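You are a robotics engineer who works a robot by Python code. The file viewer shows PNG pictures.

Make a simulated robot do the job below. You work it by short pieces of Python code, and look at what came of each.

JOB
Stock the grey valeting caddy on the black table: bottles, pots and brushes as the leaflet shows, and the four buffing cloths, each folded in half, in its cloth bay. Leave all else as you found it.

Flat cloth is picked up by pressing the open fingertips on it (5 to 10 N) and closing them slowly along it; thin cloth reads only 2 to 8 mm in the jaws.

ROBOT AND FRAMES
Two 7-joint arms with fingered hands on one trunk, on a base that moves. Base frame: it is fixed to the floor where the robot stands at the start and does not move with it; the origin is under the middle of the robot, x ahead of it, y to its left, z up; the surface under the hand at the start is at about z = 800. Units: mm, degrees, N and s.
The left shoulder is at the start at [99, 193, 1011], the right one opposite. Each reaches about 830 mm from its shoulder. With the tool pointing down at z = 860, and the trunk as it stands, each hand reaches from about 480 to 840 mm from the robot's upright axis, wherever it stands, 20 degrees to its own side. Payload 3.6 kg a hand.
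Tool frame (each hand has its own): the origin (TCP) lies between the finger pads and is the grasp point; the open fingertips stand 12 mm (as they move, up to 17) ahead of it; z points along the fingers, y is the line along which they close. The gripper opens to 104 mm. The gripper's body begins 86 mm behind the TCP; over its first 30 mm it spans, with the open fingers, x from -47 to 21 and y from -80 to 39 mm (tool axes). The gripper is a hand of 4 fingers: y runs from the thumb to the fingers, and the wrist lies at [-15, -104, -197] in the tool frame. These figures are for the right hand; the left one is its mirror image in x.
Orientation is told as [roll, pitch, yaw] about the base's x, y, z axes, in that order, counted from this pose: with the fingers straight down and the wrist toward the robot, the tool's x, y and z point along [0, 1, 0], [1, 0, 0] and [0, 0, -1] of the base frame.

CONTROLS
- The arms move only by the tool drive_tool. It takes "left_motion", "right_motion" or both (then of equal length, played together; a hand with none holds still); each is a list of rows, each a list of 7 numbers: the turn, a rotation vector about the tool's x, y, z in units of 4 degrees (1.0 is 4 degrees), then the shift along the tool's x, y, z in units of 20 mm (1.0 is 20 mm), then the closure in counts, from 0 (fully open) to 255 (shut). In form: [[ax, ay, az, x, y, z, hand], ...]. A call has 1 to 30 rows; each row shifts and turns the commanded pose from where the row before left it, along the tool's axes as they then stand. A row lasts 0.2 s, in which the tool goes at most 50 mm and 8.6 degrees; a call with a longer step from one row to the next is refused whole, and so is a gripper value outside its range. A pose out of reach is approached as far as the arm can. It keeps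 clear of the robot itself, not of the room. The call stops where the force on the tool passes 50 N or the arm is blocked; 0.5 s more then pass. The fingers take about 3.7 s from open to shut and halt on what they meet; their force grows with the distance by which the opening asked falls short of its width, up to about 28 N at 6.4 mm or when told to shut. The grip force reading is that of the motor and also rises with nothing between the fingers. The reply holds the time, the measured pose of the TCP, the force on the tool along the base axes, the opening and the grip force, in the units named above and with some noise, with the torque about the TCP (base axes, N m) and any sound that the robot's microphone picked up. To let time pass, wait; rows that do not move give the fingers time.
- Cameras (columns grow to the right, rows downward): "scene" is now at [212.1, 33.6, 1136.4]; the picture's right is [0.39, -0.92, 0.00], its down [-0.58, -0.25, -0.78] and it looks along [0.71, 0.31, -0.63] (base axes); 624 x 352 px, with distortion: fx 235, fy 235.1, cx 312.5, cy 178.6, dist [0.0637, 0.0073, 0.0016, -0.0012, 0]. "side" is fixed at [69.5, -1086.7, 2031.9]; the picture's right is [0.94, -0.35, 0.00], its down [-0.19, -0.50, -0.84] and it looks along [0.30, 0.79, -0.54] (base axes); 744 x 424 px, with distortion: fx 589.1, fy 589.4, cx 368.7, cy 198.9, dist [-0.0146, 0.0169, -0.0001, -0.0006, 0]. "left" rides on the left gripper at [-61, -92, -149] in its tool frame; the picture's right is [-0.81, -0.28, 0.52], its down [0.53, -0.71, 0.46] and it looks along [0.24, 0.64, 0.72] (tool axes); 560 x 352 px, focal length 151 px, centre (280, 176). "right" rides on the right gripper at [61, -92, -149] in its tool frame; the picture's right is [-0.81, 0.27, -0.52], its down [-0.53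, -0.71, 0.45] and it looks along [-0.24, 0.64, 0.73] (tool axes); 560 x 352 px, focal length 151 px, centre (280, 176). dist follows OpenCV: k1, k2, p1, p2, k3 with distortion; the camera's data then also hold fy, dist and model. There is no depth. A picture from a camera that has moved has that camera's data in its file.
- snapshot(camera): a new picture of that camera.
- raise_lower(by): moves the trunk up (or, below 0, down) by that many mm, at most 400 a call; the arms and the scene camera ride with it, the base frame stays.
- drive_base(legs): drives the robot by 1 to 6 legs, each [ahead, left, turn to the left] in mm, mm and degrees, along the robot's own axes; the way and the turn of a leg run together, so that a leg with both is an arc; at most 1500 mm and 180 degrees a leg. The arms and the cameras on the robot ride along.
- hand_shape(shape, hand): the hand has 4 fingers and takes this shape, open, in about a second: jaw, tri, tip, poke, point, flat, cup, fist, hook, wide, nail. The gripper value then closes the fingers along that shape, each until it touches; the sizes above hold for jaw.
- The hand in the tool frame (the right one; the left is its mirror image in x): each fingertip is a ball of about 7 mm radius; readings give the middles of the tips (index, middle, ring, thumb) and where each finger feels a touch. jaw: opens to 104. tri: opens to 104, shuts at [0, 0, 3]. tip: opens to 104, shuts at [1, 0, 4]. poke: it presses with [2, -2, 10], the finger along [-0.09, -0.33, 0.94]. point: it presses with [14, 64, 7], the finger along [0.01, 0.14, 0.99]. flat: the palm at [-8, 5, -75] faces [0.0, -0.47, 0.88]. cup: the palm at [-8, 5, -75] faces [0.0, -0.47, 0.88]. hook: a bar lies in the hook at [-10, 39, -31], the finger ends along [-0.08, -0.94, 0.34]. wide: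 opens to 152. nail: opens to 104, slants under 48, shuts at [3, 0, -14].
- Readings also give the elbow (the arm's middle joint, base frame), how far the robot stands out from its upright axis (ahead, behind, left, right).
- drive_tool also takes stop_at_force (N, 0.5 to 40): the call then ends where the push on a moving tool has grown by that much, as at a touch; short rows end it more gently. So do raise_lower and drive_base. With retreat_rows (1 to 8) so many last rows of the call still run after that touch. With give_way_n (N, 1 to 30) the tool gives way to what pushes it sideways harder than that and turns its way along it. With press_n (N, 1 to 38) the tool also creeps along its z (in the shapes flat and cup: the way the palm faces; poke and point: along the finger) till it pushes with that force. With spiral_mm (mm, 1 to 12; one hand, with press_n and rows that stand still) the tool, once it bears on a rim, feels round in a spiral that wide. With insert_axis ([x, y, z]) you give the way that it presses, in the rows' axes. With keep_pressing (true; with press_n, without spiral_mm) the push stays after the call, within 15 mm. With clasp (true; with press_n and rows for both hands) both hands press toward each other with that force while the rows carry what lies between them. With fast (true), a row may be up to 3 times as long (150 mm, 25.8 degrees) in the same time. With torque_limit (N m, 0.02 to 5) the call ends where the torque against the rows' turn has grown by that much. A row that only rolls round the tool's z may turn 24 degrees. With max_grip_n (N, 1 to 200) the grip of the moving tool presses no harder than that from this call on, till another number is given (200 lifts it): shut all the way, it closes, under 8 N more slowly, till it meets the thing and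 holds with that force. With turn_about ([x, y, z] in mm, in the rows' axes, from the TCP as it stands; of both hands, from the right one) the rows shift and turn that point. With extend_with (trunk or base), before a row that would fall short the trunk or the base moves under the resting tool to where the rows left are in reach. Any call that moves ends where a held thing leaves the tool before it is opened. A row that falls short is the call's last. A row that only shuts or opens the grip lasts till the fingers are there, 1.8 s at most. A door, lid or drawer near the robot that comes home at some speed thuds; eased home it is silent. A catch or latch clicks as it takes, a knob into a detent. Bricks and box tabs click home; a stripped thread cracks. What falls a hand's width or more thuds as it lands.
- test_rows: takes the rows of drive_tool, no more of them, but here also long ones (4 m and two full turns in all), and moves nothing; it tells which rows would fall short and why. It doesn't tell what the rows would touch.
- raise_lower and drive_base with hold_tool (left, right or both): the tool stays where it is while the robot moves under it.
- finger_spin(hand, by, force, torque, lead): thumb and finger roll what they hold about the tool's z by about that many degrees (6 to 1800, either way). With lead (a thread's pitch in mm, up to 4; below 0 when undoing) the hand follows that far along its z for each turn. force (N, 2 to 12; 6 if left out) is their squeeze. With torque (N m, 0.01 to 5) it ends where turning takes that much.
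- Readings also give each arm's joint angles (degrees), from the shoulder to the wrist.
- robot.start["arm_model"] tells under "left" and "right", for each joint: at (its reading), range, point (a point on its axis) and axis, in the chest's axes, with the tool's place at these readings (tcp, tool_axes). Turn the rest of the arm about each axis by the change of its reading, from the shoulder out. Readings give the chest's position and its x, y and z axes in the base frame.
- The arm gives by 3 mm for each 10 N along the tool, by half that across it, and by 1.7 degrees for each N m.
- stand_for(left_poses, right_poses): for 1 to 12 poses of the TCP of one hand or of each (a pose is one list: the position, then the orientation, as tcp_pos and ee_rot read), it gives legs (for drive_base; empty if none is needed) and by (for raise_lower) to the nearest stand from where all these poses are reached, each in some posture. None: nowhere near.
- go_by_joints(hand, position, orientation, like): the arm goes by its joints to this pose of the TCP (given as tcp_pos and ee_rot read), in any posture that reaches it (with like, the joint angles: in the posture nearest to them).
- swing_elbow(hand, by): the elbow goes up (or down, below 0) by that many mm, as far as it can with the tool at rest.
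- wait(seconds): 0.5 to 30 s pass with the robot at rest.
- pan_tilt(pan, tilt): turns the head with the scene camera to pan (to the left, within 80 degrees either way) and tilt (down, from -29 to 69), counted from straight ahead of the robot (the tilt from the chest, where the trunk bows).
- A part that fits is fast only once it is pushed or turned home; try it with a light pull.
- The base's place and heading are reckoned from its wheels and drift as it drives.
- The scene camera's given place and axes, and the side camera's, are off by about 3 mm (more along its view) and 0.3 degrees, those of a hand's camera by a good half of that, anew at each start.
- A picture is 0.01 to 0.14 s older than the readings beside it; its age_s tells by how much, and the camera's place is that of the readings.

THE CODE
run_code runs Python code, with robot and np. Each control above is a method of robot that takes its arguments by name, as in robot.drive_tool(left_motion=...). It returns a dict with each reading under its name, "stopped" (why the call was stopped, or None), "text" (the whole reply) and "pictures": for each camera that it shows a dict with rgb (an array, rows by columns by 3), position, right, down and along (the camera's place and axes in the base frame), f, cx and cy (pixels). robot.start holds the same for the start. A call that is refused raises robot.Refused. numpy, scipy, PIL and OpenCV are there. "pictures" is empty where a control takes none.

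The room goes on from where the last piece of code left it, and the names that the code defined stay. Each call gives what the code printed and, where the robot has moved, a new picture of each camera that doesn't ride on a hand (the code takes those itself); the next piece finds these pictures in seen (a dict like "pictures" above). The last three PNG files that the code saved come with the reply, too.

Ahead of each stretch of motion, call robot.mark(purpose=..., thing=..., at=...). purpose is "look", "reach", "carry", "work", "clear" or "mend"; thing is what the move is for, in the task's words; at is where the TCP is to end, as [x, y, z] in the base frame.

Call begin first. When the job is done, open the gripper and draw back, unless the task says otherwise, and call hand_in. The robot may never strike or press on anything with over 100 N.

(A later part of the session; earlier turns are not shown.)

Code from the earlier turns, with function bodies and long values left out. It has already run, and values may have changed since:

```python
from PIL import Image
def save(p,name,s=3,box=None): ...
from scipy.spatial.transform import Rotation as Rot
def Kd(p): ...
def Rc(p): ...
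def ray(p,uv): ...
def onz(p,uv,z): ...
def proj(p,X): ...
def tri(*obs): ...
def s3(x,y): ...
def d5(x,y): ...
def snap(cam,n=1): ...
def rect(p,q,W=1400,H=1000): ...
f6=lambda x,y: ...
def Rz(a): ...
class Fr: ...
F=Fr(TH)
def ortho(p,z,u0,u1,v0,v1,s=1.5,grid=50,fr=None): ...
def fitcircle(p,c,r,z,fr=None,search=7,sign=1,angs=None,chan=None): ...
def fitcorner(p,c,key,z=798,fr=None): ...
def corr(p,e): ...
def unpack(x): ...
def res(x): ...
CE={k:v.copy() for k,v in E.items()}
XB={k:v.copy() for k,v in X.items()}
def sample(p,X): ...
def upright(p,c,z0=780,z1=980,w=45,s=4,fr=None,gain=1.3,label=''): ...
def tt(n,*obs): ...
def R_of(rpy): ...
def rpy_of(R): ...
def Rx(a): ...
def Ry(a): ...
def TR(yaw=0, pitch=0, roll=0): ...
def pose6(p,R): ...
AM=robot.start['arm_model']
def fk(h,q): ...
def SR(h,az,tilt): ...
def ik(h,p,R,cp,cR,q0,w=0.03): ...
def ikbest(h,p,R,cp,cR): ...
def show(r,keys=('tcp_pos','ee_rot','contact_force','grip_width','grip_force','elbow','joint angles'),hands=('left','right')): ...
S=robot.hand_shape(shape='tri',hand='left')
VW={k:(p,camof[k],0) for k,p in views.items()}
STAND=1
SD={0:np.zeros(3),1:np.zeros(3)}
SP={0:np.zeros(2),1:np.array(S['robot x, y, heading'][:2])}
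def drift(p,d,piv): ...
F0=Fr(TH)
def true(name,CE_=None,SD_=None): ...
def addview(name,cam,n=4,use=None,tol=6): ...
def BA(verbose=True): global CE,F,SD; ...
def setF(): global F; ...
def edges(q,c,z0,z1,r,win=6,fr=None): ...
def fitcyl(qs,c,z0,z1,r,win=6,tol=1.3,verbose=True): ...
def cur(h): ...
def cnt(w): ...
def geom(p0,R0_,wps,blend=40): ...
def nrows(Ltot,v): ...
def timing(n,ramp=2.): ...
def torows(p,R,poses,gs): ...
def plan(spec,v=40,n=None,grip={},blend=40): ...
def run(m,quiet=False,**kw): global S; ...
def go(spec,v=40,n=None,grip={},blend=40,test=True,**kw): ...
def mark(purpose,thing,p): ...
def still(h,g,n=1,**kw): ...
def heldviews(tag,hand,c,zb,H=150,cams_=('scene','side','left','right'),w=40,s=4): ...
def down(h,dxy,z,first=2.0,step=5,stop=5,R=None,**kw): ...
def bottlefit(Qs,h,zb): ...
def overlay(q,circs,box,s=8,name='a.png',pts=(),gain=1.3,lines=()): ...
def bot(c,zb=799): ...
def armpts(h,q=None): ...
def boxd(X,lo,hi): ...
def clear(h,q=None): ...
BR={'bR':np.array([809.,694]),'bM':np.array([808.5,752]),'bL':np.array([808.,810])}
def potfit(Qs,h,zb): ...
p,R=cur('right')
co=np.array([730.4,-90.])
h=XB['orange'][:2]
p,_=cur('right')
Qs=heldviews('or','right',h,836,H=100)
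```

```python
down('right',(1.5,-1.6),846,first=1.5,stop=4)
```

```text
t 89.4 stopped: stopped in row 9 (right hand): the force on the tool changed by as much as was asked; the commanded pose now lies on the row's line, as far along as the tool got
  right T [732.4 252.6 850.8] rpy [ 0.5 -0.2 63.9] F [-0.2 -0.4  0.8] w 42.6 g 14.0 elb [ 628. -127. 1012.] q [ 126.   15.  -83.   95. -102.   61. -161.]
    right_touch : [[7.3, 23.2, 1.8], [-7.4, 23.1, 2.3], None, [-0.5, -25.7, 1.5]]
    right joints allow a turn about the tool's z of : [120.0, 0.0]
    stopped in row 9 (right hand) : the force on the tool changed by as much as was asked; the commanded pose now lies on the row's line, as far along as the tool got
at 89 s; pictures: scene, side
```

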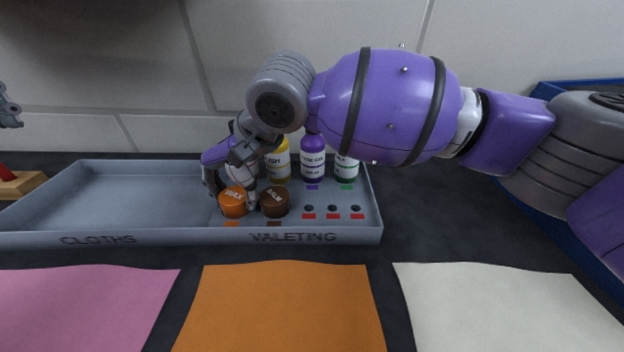

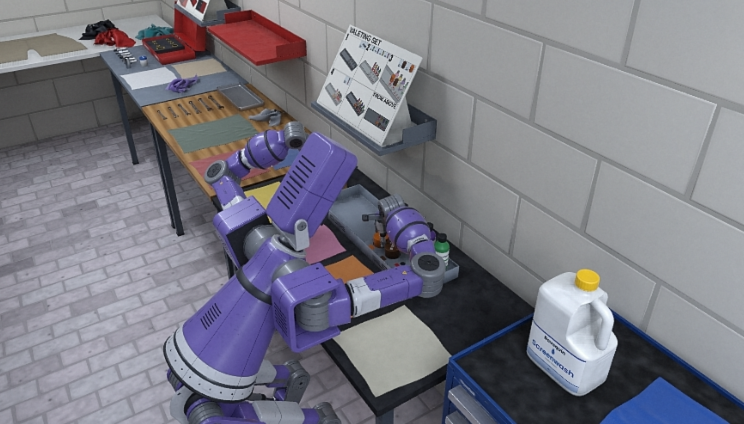

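```python
def fkax(h,q):
    m=AM[h];R=np.eye(3);out=[]
    for i in range(7):
        a=np.array(m['axis'][i]);a=a/np.linalg.norm(a);out.append(R@a);R=R@Rot.from_rotvec(a*np.radians(q[i]-m['at'][i])).as_matrix()
    return np.array(out)
def cyl(c,ax,r,hl):
    a=np.cross(ax,[.3,.5,.8]);a/=np.linalg.norm(a);b=np.cross(ax,a);t=np.linspace(0,2*np.pi,24)
    return np.vstack([c+s_*hl*ax+r*(np.cos(t)[:,None]*a+np.sin(t)[:,None]*b) for s_ in(-1,0,1)])
BOX={'shelf':((753,296,1138),(990,762,1430)),'cab':((494,-1000,0),(990,-362,965)),'table':((365,-280,770),(990,900,800))}
def clear2(h,q,cp,cR):   # cp,cR in the table frame
    P=fk(h,q)[2]@cR.T+cp;A=fkax(h,q)@cR.T
    t=np.linspace(.2,1,17);X=P[5]+t[:,None]*(P[3]-P[5]);rad=np.interp(t,[.15,.35,.55,.75,1],[50,64,64,48,62])
    W=np.vstack([cyl(P[5],A[5],40,46),cyl(P[6],A[6],38,20)]);X=np.vstack([X,W]);rad=np.r_[rad,np.zeros(len(W))]
    return {n:round(float(np.min(boxd(X,*b)-rad))) for n,b in BOX.items()}
def chestT(): return F.t(S['chest position']),F.R.T@np.array(S['chest axes']).T
cp,cR=chestT();print(cp);q0=np.array([140,60,-72,70,75,-80,10.])
for dv in(0,100):
  for n,yaw,tl in(('bR',10,8),('bM',15,8),('bM',25,10),('bL',15,8),('bL',35,10),('bL',35,13)):
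    q,e,m,_=ik('left',[*BR[n],945],TR(yaw,-tl),cp+[0,dv,0],cR,q0);print(dv,n,yaw,tl,q.round(),round(e,1),clear2('left',q,cp+[0,dv,0],cR))
  for n,yaw,tl in(('b3',-15,8),('b1',-15,8)):
    q,e,m,_=ik('left',[*XB[n][:2],910],TR(yaw,-tl),cp+[0,dv,0],cR,np.array([141,12,-84,100,69,-84,64.]));print(dv,n,yaw,tl,q.round(),round(e,1),clear2('left',q,cp+[0,dv,0],cR))
```

```text
[ 299.4  113.6 1025.8]
0 bR 10 8 [131.  75. -72.  65.  83. -65.  -2.] 0.0 {'shelf': 26, 'cab': 907, 'table': 168}
0 bM 15 8 [133.  70. -70.  48.  82. -65. -11.] 0.0 {'shelf': 21, 'cab': 895, 'table': 174}
0 bM 25 10 [132.  73. -73.  58.  73. -62.   8.] 0.0 {'shelf': 25, 'cab': 903, 'table': 170}
0 bL 15 8 [140.  56. -62.  11.  78. -64. -36.] 10.4 {'shelf': 26, 'cab': 859, 'table': 207}
0 bL 35 10 [136.  65. -74.  38.  69. -60.   5.] 0.0 {'shelf': 11, 'cab': 884, 'table': 182}
0 bL 35 13 [133.  69. -74.  45.  68. -57.   9.] 0.0 {'shelf': 22, 'cab': 893, 'table': 175}
0 b3 -15 8 [137.  18. -85. 114.  57. -86.  82.] 0.0 {'shelf': 94, 'cab': 408, 'table': 208}
0 b1 -15 8 [136.  34. -84. 124.  59. -83.  76.] 0.0 {'shelf': 101, 'cab': 491, 'table': 198}
100 bR 10 8 [132.  77. -75.  88.  75. -67.  21.] 0.0 {'shelf': 26, 'cab': 997, 'table': 167}
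100 bM 15 8 [132.  77. -75.  78.  75. -66.  16.] 0.0 {'shelf': 26, 'cab': 1010, 'table': 167}
100 bM 25 10 [132.  77. -76.  84.  65. -68.  31.] 0.0 {'shelf': 29, 'cab': 1010, 'table': 166}
100 bL 15 8 [132.  74. -73.  63.  80. -65.   1.] 0.0 {'shelf': 26, 'cab': 1005, 'table': 170}
100 bL 35 10 [132.  75. -76.  73.  61. -68.  33.] 0.0 {'shelf': 22, 'cab': 1007, 'table': 168}
100 bL 35 13 [131.  77. -76.  77.  59. -66.  36.] 0.0 {'shelf': 31, 'cab': 1011, 'table': 166}
100 b3 -15 8 [139.  -0. -87.  97.  57. -86.  83.] 0.0 {'shelf': 86, 'cab': 408, 'table': 211}
100 b1 -15 8 [138.  15. -86. 112.  57. -86.  82.] 0.0 {'shelf': 87, 'cab': 491, 'table': 209}
at 89 s; pictures: none, as the robot has not moved
```

```python
p,R=cur('right')
mark('clear','orange pot',(769,-147,930))
still('right',cnt(56),1,quiet=True)
c=BR['bR'];Rb=TR(10,-8)
mark('reach','brush',(*c,897))
go({'right':[((p[0],p[1],897),R,18),((708,60,915),TR(40),60),((765,-147,930),TR(25))],
    'left':[((c[0]+8,c[1]-70,935),Rb,45),((*c,925),Rb,12),((*c,897),Rb)]},grip={'right':cnt(56),'left':cnt(48)})
print(clear2('left',S['left_joint angles'],*chestT()),S['left_fingertips'])
addview('l7','left');addview('s7','scene');addview('r7','right')
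def brushc(c,zb=803): return [(c,zb+149,8),(c,zb+113,8),(c,zb+95,7.5),(c,zb+28,7.5)]
overlay(true('l7'),brushc(c),(240,120,350,260),8,'a.png',gain=1.6)
save(VW['r7'][0],'b.png',2)
```

```text
t 93.8 stopped: None
  right T [ 764.6 -147.5  931.7] rpy [-0.3 -0.1 25. ] F [-0.2 -0.3  0.3] w 55.7 g 0.1 elb [ 453. -361. 1033.] q [ 132.   70.  -74.  109.  -92.   73. -164.]
  left T [809.4 692.3 896.8] rpy [ 0.  -8.2 10.1] F [ 0.2 -0.1  0.3] w 47.0 g 0.0 elb [ 404.  606. 1020.] q [127.  78. -77.  69.  85. -57.   0.]
    left joints allow a turn about the tool's z of : [40.0, -110.0]
    right joints allow a turn about the tool's z of : [190.0, 0.0]
{'shelf': 51, 'cab': 912, 'table': 158} [[-8.4, 30.9, 4.8], [9.4, 31.0, 4.2], [25.3, -6.7, -55.8], [0.2, -31.2, 2.3]]
l7 []
s7 [('OFL', [0.4, -0.1]), ('OFR', [-0.3, -0.0]), ('PFR', [0.2, -0.2]), ('WFL', [0.1, -0.1]), ('WFR', [-0.1, 0.2]), ('b1', [0.0, -0.0]), ('b2', [0.0, 0.0]), ('b3', [-0.0, -0.1])]
r7 [('OFR', [-0.7, 0.6]), ('WFL', [-0.4, 0.3]), ('b1', [0.1, 1.1]), ('b2', [0.0, 0.8]), ('b3', [-0.0, 0.6])]
at 94 s; pictures: scene, side, a.png, b.png
```

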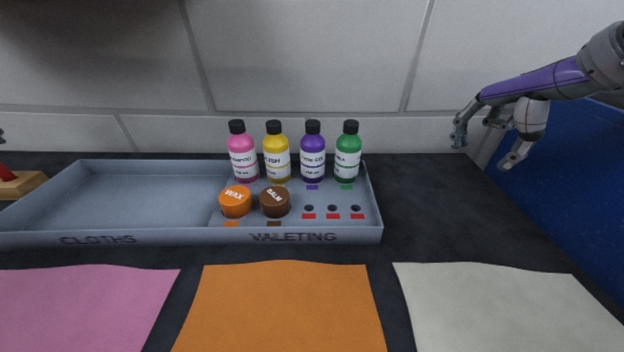

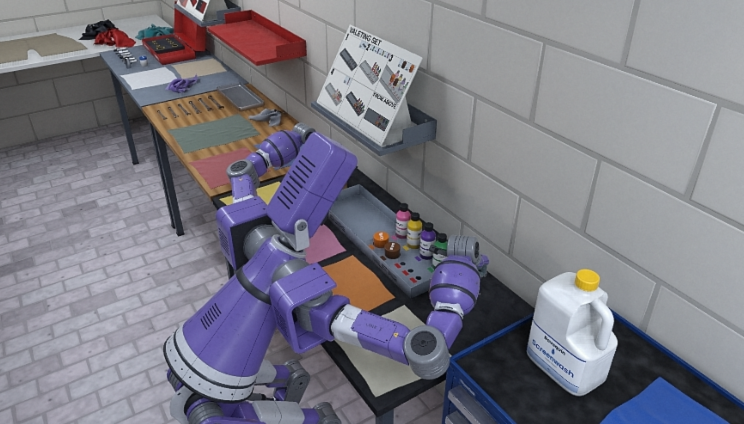

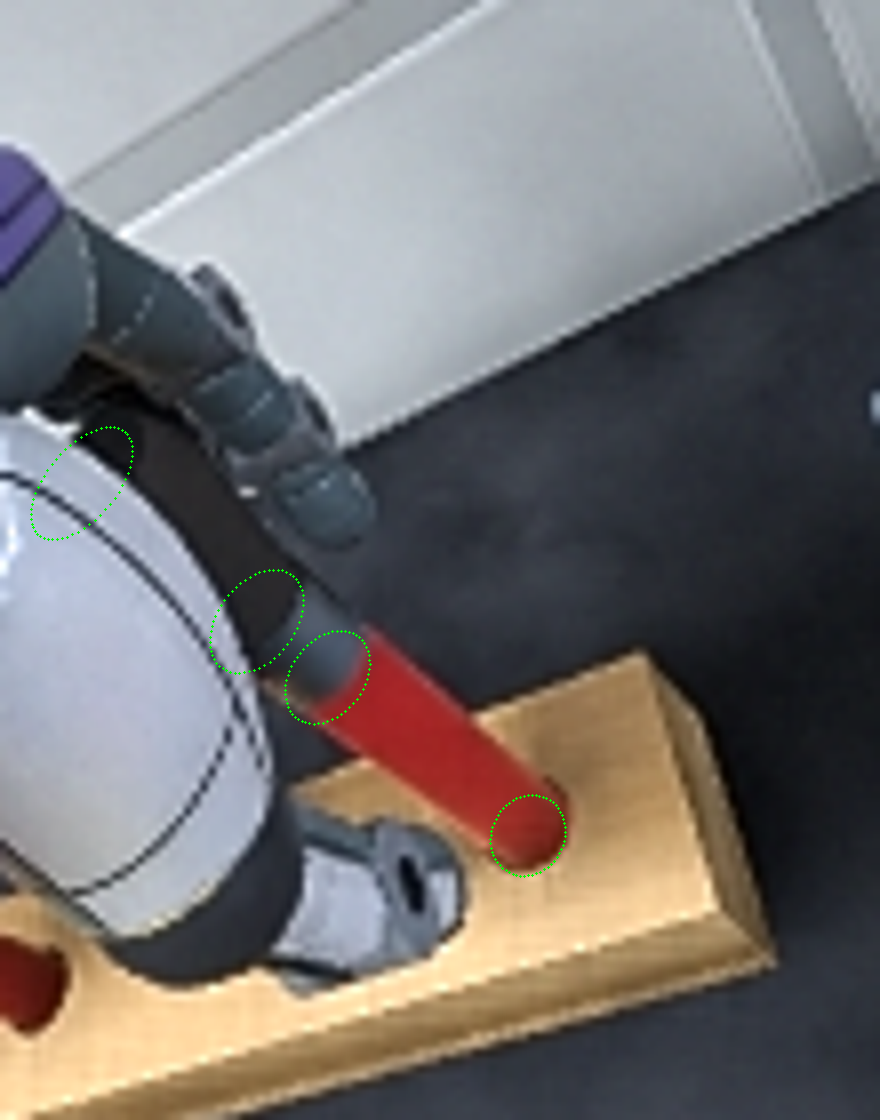

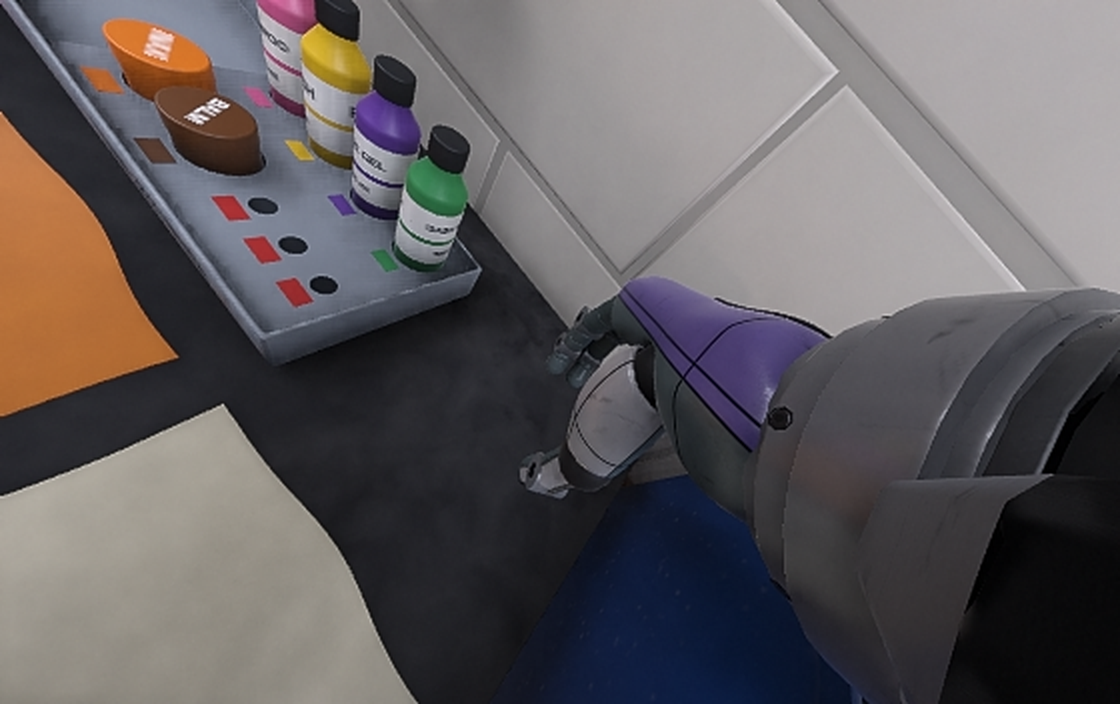

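```python
still('left',255,1,max_grip_n=8)
print(S['left_fingertips'])
overlay(drift(corr(snap('left',3),CE['left']),SD[1],SP[1]),brushc(c),(240,120,350,260),8,'a.png',gain=1.6)
```

```text
t 96.5 stopped: None
  left T [809.5 691.9 897.2] rpy [ 0.  -8.2 10. ] F [ 0.2 -0.   0.1] w 10.4 g 5.5 elb [ 405.  606. 1020.] q [127.  78. -77.  69.  85. -57.   0.]
    left_mean force : [0.16, -0.04, 0.22]
    left_touch : [[-5.4, 7.3, 2.7], [5.0, 5.8, 3.1], None, [-0.2, -6.7, 2.6]]
    right_mean force : [-0.02, -0.16, 0.3]
    left joints allow a turn about the tool's z of : [40.0, -110.0]
[[-8.2, 11.3, 4.0], [8.9, 8.4, 3.0], [25.4, -7.4, -60.1], [-0.4, -12.9, 2.7]]
at 96 s; pictures: scene, side, a.png
```

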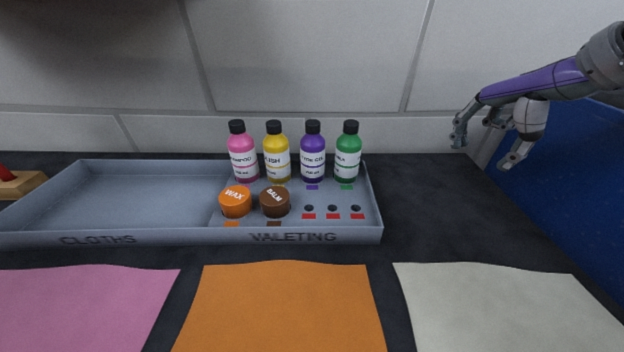

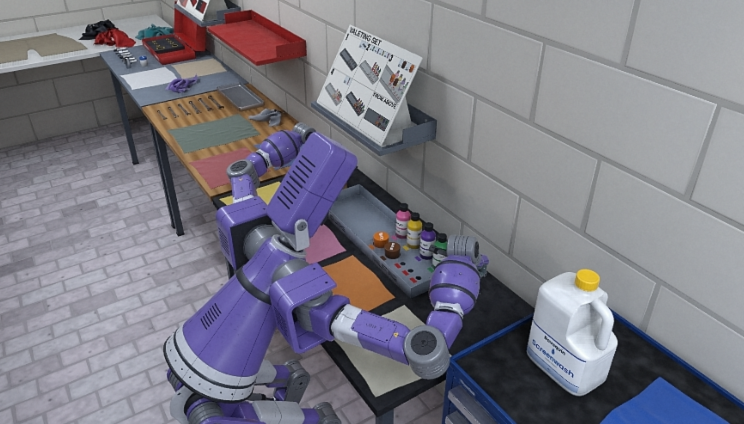

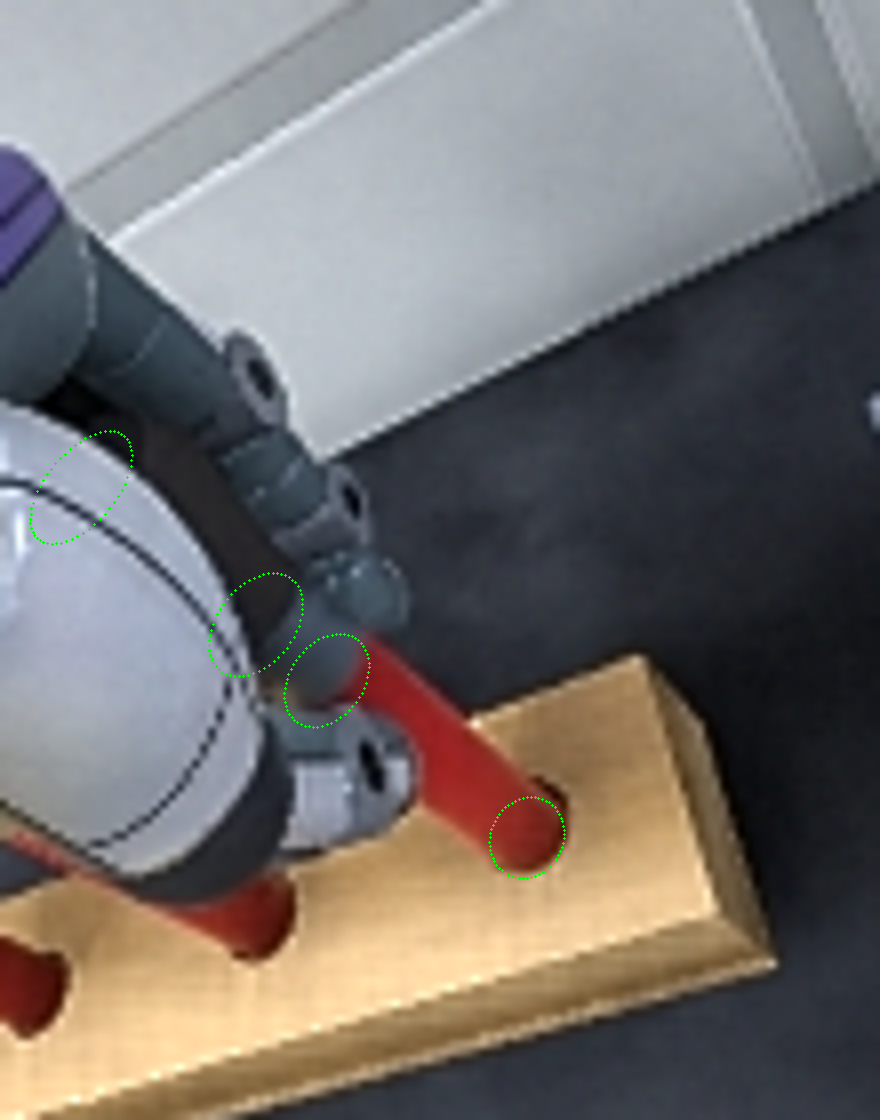

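```python
h=XB['b3'][:2];p,R=cur('left');Rh=TR(-15,-8)
mark('carry','brush',(*h,898))
go({'left':[((p[0],p[1],939),R)]},n=4,max_grip_n=8,quiet=True)
print(S['left_grip_width'],S['left_grip_force'],S['left_contact_force'],clear2('left',S['left_joint angles'],*chestT()))
go({'left':[((745,620,972),TR(8,-8),50),((715,200,972),TR(-8,-8),60),((*h,962),Rh,15),((*h,938),Rh)]},v=38,max_grip_n=8)
Qs=heldviews('k','left',h,842,H=130,w=25,s=6)
def brushfit(Qs,h,zb):
    for k,q in Qs.items():
        o=[]
        for z0,z1 in((zb+4,zb+20),(zb+20,zb+40),(zb+40,zb+65)):
            e,off,r,g=edges(q,h,z0,z1,7.5,win=7);o.append('%.1f(r%.1f g%.0f)'%(off,r,g))
        print(k,e,o)
brushfit(Qs,h,842)
```

```text
11.0 5.6 [0.3, -0.2, -0.2] {'shelf': 29, 'cab': 908, 'table': 167}
t 102.3 stopped: None
  left T [733.9  40.9 936.8] rpy [ -0.2  -7.9 -14.8] F [ 0.1 -0.  -0.1] w 9.0 g 5.3 elb [ 612.  376. 1076.] q [138.  17. -81. 112.  60. -88.  79.]
    left_touch : [[-4.6, 7.2, 2.9], [3.7, 6.0, 3.1], None, [0.4, -7.7, 3.1]]
    left joints allow a turn about the tool's z of : [200.0, -130.0]
scene [-0.2 -1. ] ['0.4(r6.7 g3)', '1.6(r7.9 g3)', '1.5(r7.6 g3)']
side [ 0.8 -0.6] ['4.5(r7.0 g4)', '4.3(r7.2 g4)', '3.4(r7.3 g4)']
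left [ 0.2 -1. ] ['1.7(r5.2 g2)', '1.4(r6.3 g3)', '1.7(r7.0 g6)']
right [ 0.9 -0.4] ['4.3(r7.6 g7)', '3.6(r7.7 g8)', '2.9(r7.6 g9)']
at 102 s; pictures: scene, side, b.png
```

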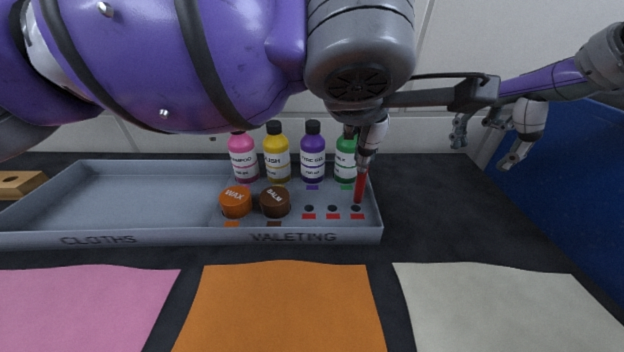

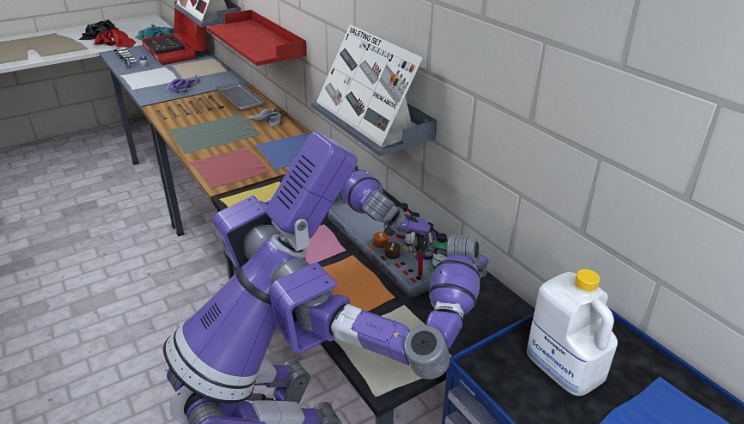

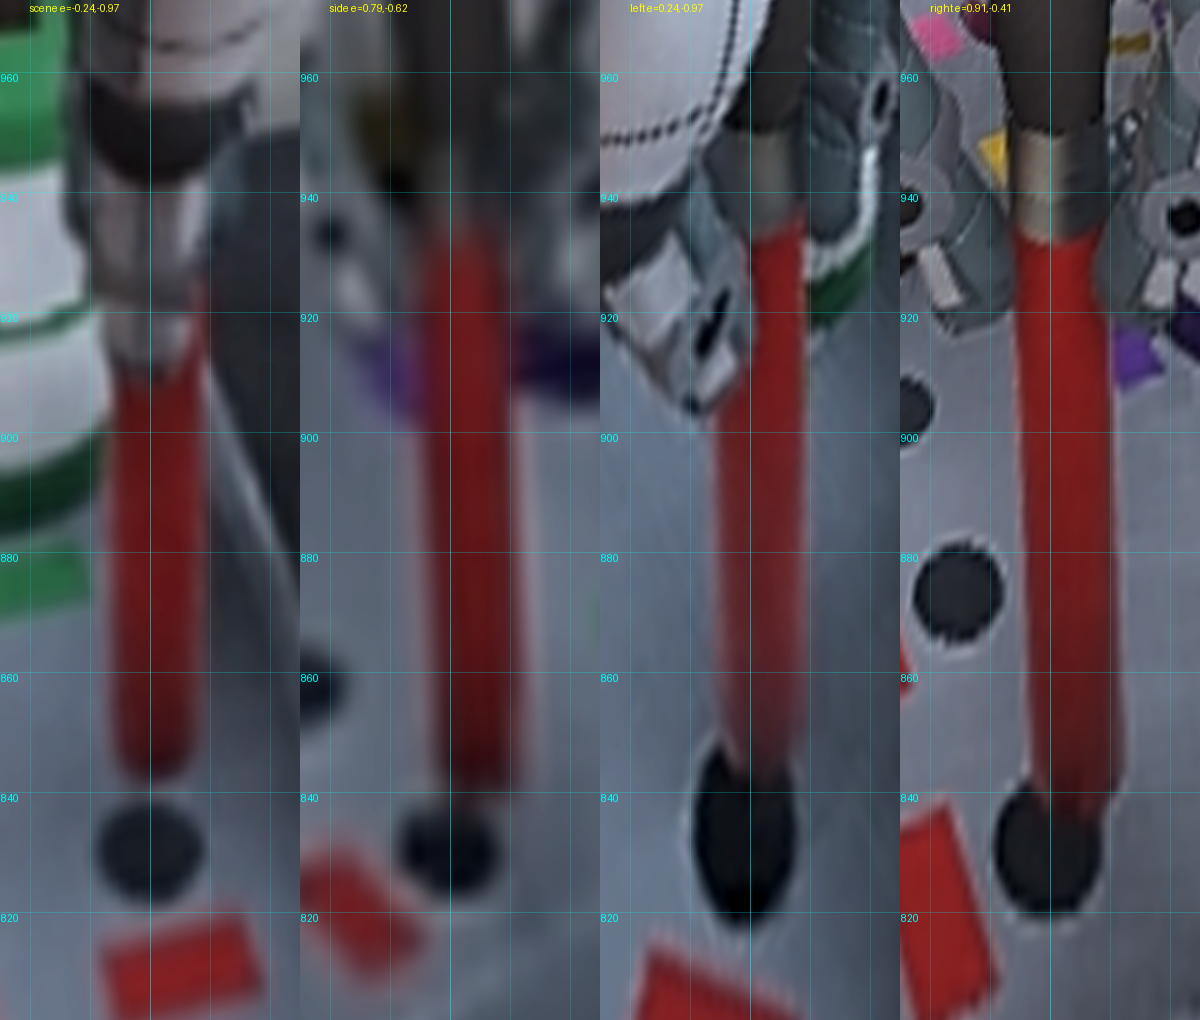

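```python
def insert_brush(foot_off,lean,L=92,zend=890,first=6):
    p,R=cur('left');foot=p+np.array([0,0,-L]);ax=np.array([lean[0],lean[1],-1.]);ax/=np.linalg.norm(ax)
    w=np.cross(ax,[0,0,-1.]);Rc_=Rot.from_rotvec(w).as_matrix()
    d=-np.array(foot_off)+np.array(lean)*L
    R2=Rc_@R;p1=p+np.array([d[0],d[1],-first/2]);p2=p1-[0,0,first/2];n=int(np.ceil((p2[2]-zend)/5))
    poses=[(p1,R2),(p2,R2)]+[(np.array([p2[0],p2[1],z]),R2) for z in np.linspace(p2[2],zend,n+1)[1:]]
    return run({'left_motion':torows(p,R,poses,[255]*len(poses))},stop_at_force=2.5)
insert_brush((4.4,-2.2),(0.0425,-0.008))
```

```text
t 105.2 stopped: stopped in row 11 (left hand): the force on the tool changed by as much as was asked; the commanded pose now lies on the row's line, as far along as the tool got
  left T [733.3  42.4 895.7] rpy [ -0.1  -5.4 -14.8] F [ 0.2 -0.   0.6] w 9.9 g 6.5 elb [ 615.  376. 1054.] q [134.  18. -84. 113.  58. -87.  80.]
    left_touch : [[-6.0, 7.2, 3.2], [5.3, 6.0, 3.7], None, [-0.2, -7.9, 2.8]]
    left joints allow a turn about the tool's z of : [200.0, -130.0]
    stopped in row 11 (left hand) : the force on the tool changed by as much as was asked; the commanded pose now lies on the row's line, as far along as the tool got
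at 105 s; pictures: scene, side
```

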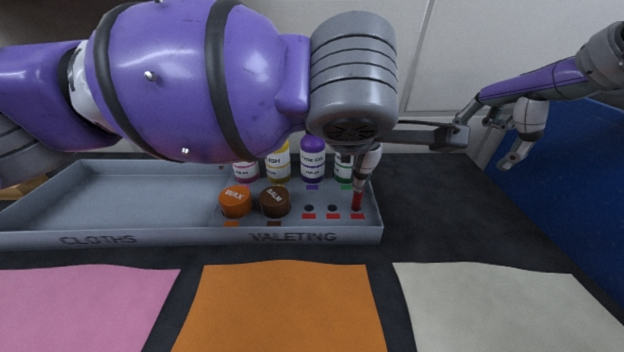

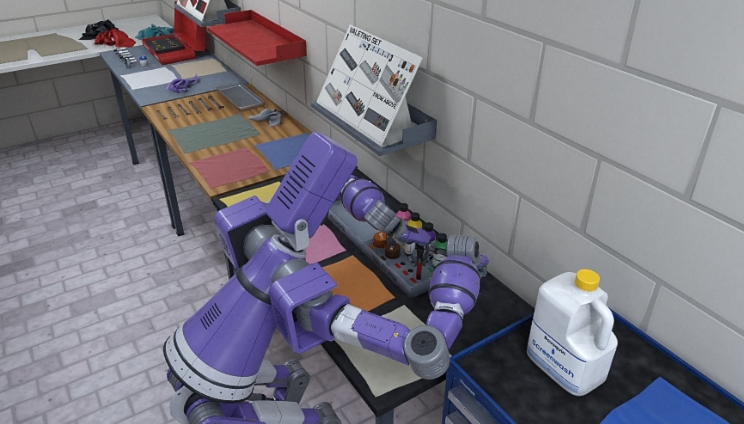

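```python
def fetch_brush(n,yaw,tilt):
    p,R=cur('left');c=BR[n];Rb=TR(yaw,-tilt);xd=Rb[:2,0]
    mark('clear','brush',(p[0],p[1],972))
    still('left',cnt(33),1,quiet=True,max_grip_n=8)
    mark('reach','brush',(*c,897))
    go({'left':[((p[0]-1,p[1],978),R,14),((715,p[1]+130,975),TR(-8,-8),50),((735,520,955),TR(yaw/2,-tilt),70),((*(c-xd*65),928),Rb,35),((*c,924),Rb,12),((*c,897),Rb)]},v=42,grip={'left':([0,.25,.4,1],[cnt(33),cnt(33),cnt(48),cnt(48)])})
    print(clear2('left',S['left_joint angles'],*chestT()))
    overlay(drift(corr(snap('left',3),CE['left']),SD[1],SP[1]),brushc(c),(240,120,350,260),6,'a.png',gain=1.6)
fetch_brush('bM',20,9)
```

```text
t 111.9 stopped: None
  left T [809.1 751.9 895.8] rpy [ 0.1 -9.1 19.9] F [ 0.  -0.4  0.2] w 47.8 g 0.1 elb [ 420.  601. 1017.] q [124.  74. -72.  57.  80. -56.   1.]
    left joints allow a turn about the tool's z of : [30.0, -90.0]
{'shelf': 50, 'cab': 905, 'table': 155}
at 112 s; pictures: scene, side, a.png
```

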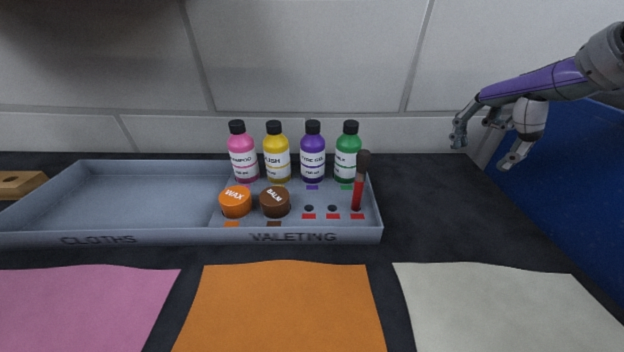

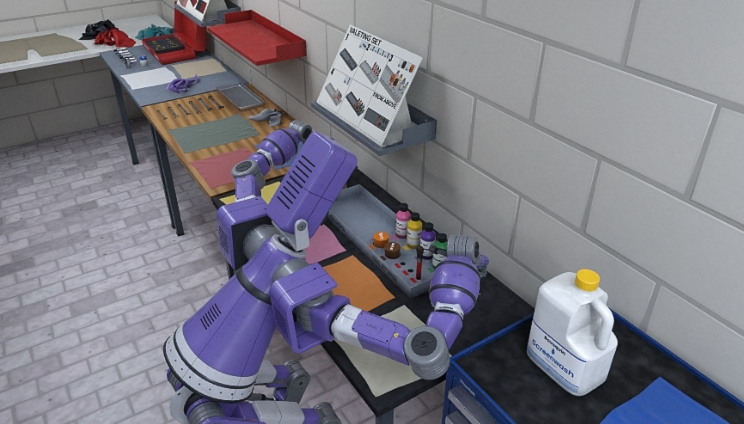

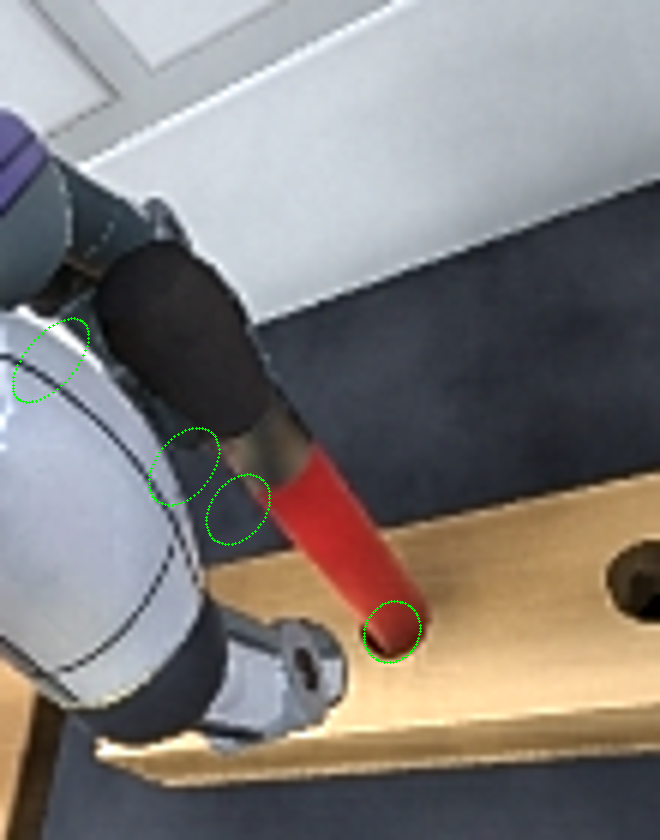

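```python
def now(cam,n=4):
    VW['_'+cam]=(snap(cam,n),cam,STAND);return true('_'+cam)
ql=now('left');qr=now('right');qs=now('side')
f=lambda x,y:(240+(x+.5)/6-.5,120+(y+.5)/6-.5)
for nm,uv,z in(('handle top',f(283,462),897),('ferrule top',f(252,413),914),('top',f(150,290),950),('base',f(396,625),831)): print(nm,F0.t(onz(ql,uv,z)))
print(proj(qr,F0.b([809,752,900])),proj(qs,F0.b([809,752,900])))
save(ql,'a.png',2.5)
Image.fromarray(np.hstack([upright(q,BR['bM'],800,980,w=80,s=4,fr=F0) for q in(qr,qs)])).save('b.png')
save(VW['kright'][0],'c.png',2)
```

```text
handle top [817.3 743.  897. ]
ferrule top [817.5 739.3 914. ]
top [817.8 735.1 950. ]
base [809.8 751.  831. ]
[[ -14.1 -186.4]] [[328.8 158.9]]
at 112 s; pictures: a.png, b.png, c.png
```

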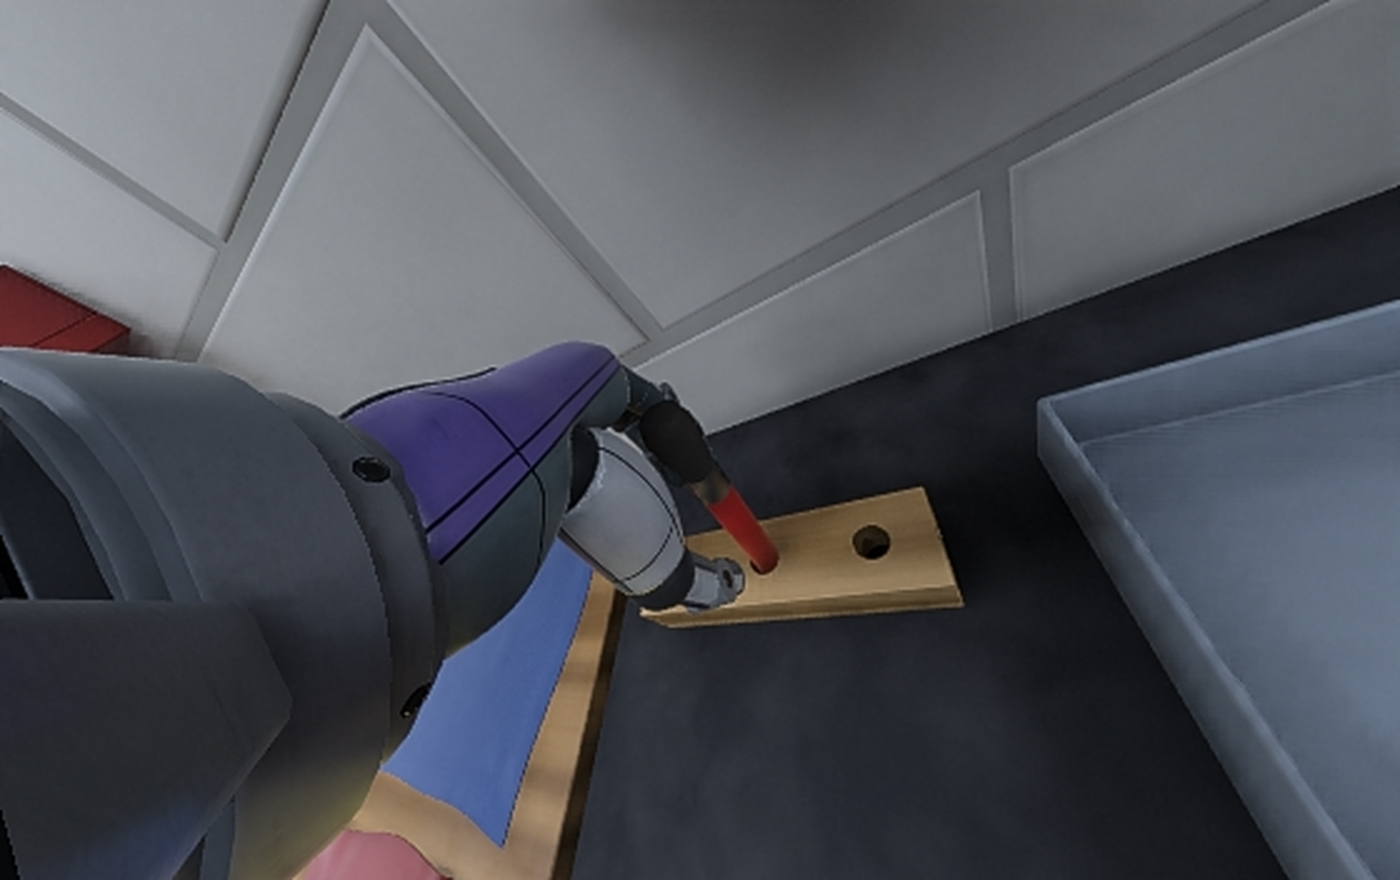

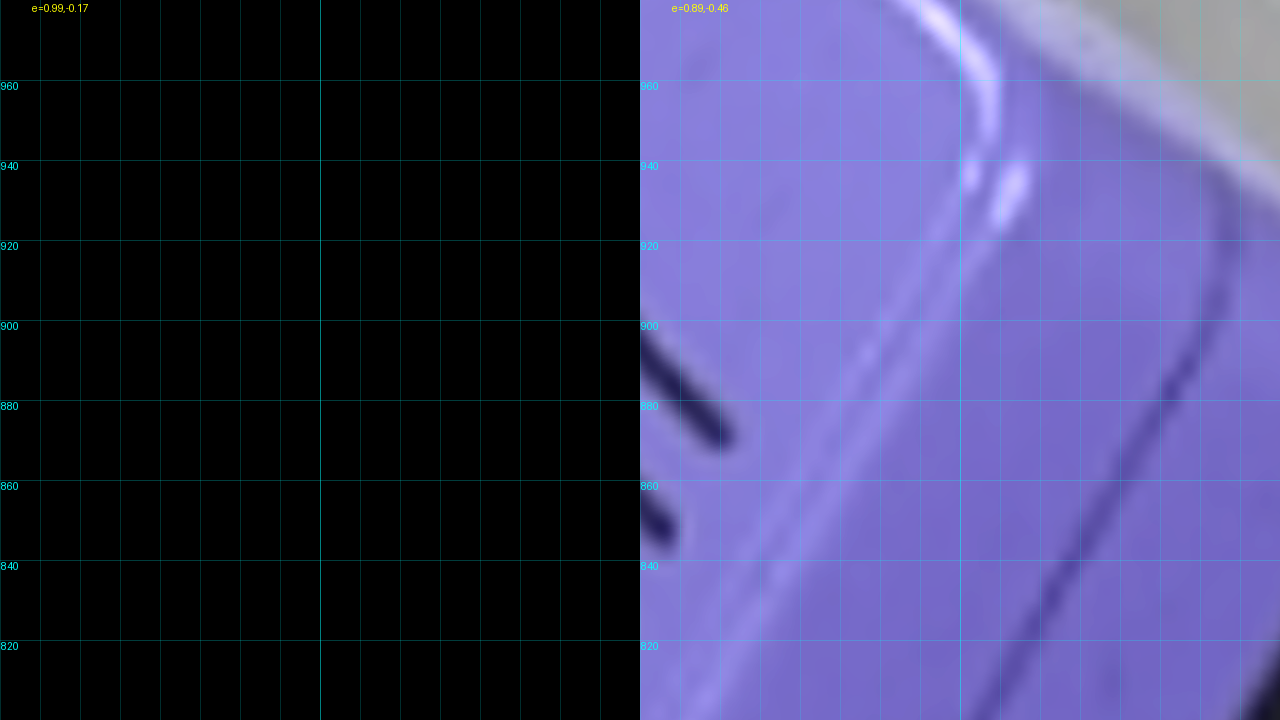

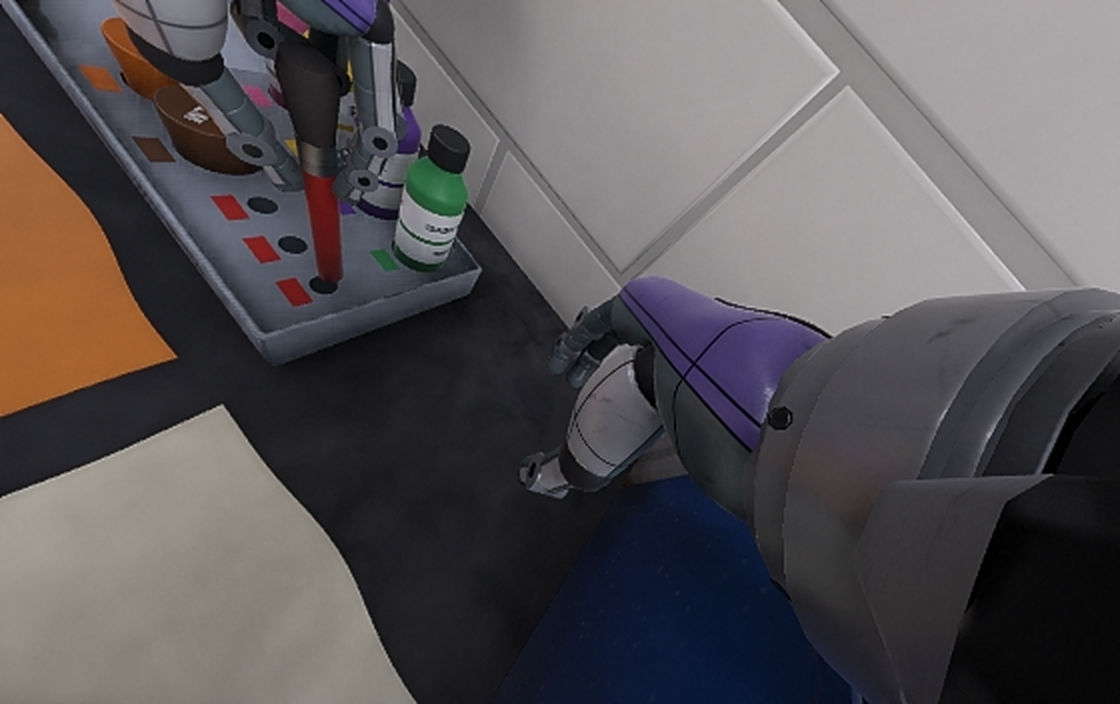

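```python
p,R=cur('left');ydir=np.array([np.cos(np.radians(20)),np.sin(np.radians(20)),0])
R2=Rot.from_rotvec(ydir*np.radians(4.5)).as_matrix()@R
print(R2[:,2],R[:,2])
go({'left':[((814.5,743.6,896),R2)]},n=2,grip={'left':cnt(36)},quiet=True)
still('left',255,1,max_grip_n=9)
print(S['left_fingertips'],clear2('left',S['left_joint angles'],*chestT()))
ax=np.array([.07,-.12,.99])
cp,cR=chestT();q,e,m,_=ik('left',cur('left')[0]+ax*40,R2,cp,cR,np.array(S['left_joint angles']));print(clear2('left',q,cp,cR))
foot=np.array([807.3,754.9,803])
overlay(now('left'),[((foot+ax*s_)[:2],803+s_,7.5) for s_ in(28,95,113,149)],(240,120,350,260),6,'a.png',gain=1.6)
```

```text
[ 0.1  0.1 -1. ] [ 0.1  0.1 -1. ]
t 114.8 stopped: None
  left T [815.  743.9 896. ] rpy [ 4.6 -8.9 19.3] F [-0.3 -0.3  0. ] w 7.0 g 6.5 elb [ 423.  599. 1017.] q [124.  74. -73.  61.  74. -57.   5.]
    left_mean force : [-0.14, -0.26, 0.17]
    left_touch : [[-6.0, 5.7, 3.5], [3.4, 6.0, 2.8], None, [0.0, -9.5, 4.0]]
    right_mean force : [-0.13, -0.25, 0.15]
    left joints allow a turn about the tool's z of : [30.0, -90.0]
[[-8.7, 9.6, 3.5], [8.0, 9.6, 3.4], [24.6, -6.9, -59.9], [0.6, -13.6, 2.8]] {'shelf': 46, 'cab': 904, 'table': 155}
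{'shelf': 18, 'cab': 900, 'table': 167}
at 115 s; pictures: scene, side, a.png
```

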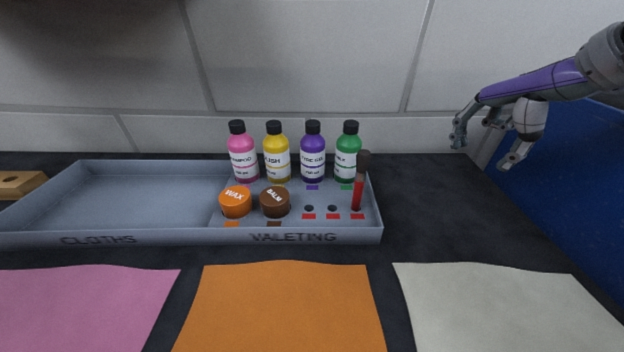

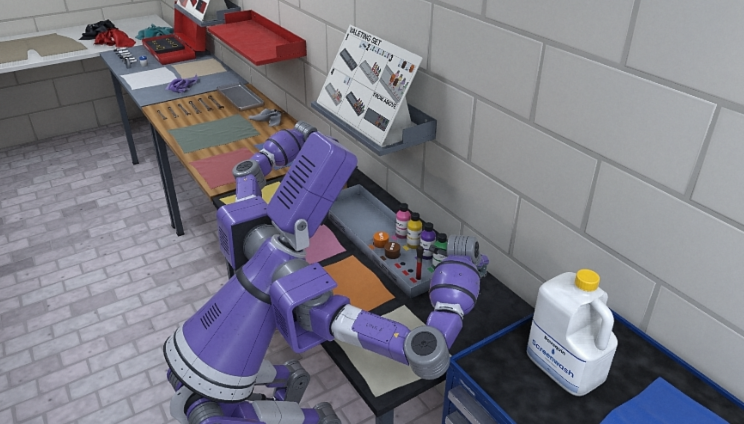

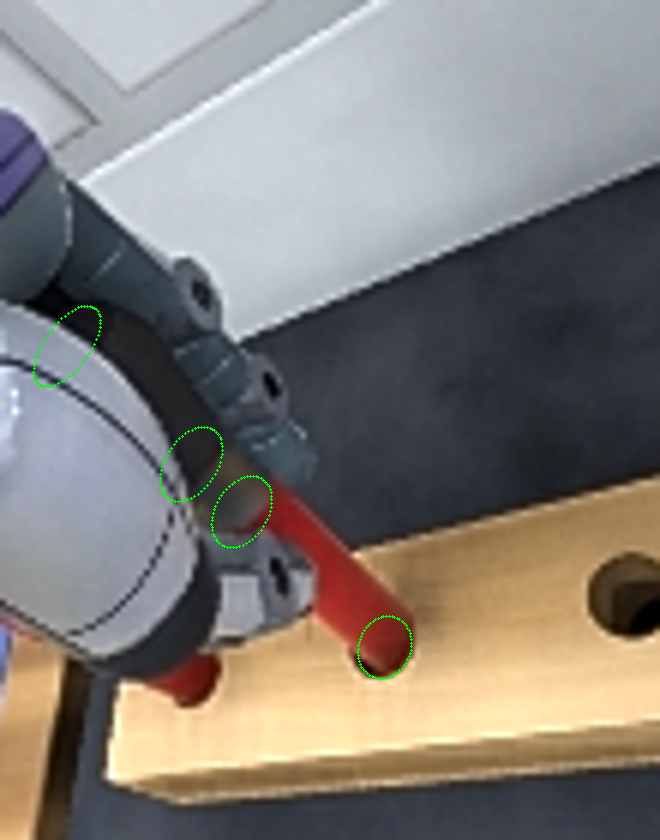

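```python
def carry_brush(n,ax,yaw_now,yaw_to=-15,lift=39):
    h=XB[n][:2];p,R=cur('left');ax=np.array(ax)/np.linalg.norm(ax)
    Ru=Rot.from_rotvec(np.cross(ax,[0,0,1.])).as_matrix()@R
    Rh=Rz(yaw_to-yaw_now)@Ru
    mark('carry','brush',(*h,896))
    go({'left':[(p+ax*lift,R)]},n=4,max_grip_n=9,quiet=True)
    print(S['left_grip_width'],S['left_grip_force'],S['left_contact_force'],clear2('left',S['left_joint angles'],*chestT()))
    p=cur('left')[0]
    go({'left':[((p[0]-70,p[1]-60,962),Rz(-6)@Ru,45),((712,260,974),Rz(-5-yaw_now)@Ru,60),((*h,968),Rh,15),((*h,937),Rh)]},v=38,max_grip_n=9)
    Qs=heldviews('k','left',h,842,H=130,w=25,s=6);brushfit(Qs,h,842);return Qs
Qs=carry_brush('b2',ax,20)
```

```text
7.2 6.4 [0.1, -0.3, -0.2] {'shelf': 18, 'cab': 900, 'table': 170}
t 120.5 stopped: None
  left T [731.9  83.2 937.8] rpy [ -3.4 -10.4 -14.5] F [-0.  -0.1 -0.1] w 5.8 g 9.3 elb [ 598.  428. 1060.] q [135.  27. -79. 121.  58. -86.  78.]
    left_touch : [[-7.0, 6.9, 3.7], [4.6, 4.4, 2.9], None, [0.0, -8.0, 4.1]]
    left joints allow a turn about the tool's z of : [220.0, -130.0]
scene [-0.1 -1. ] ['1.3(r7.0 g3)', '1.4(r7.1 g5)', '1.7(r7.2 g4)']
side [ 0.8 -0.6] ['1.7(r7.0 g4)', '1.4(r7.3 g4)', '1.2(r7.7 g4)']
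left [ 0.2 -1. ] ['1.1(r5.4 g2)', '1.7(r7.0 g4)', '1.2(r7.1 g6)']
right [ 0.9 -0.3] ['1.0(r6.9 g8)', '0.8(r6.7 g4)', '-0.1(r6.4 g2)']
at 121 s; pictures: scene, side, b.png
```

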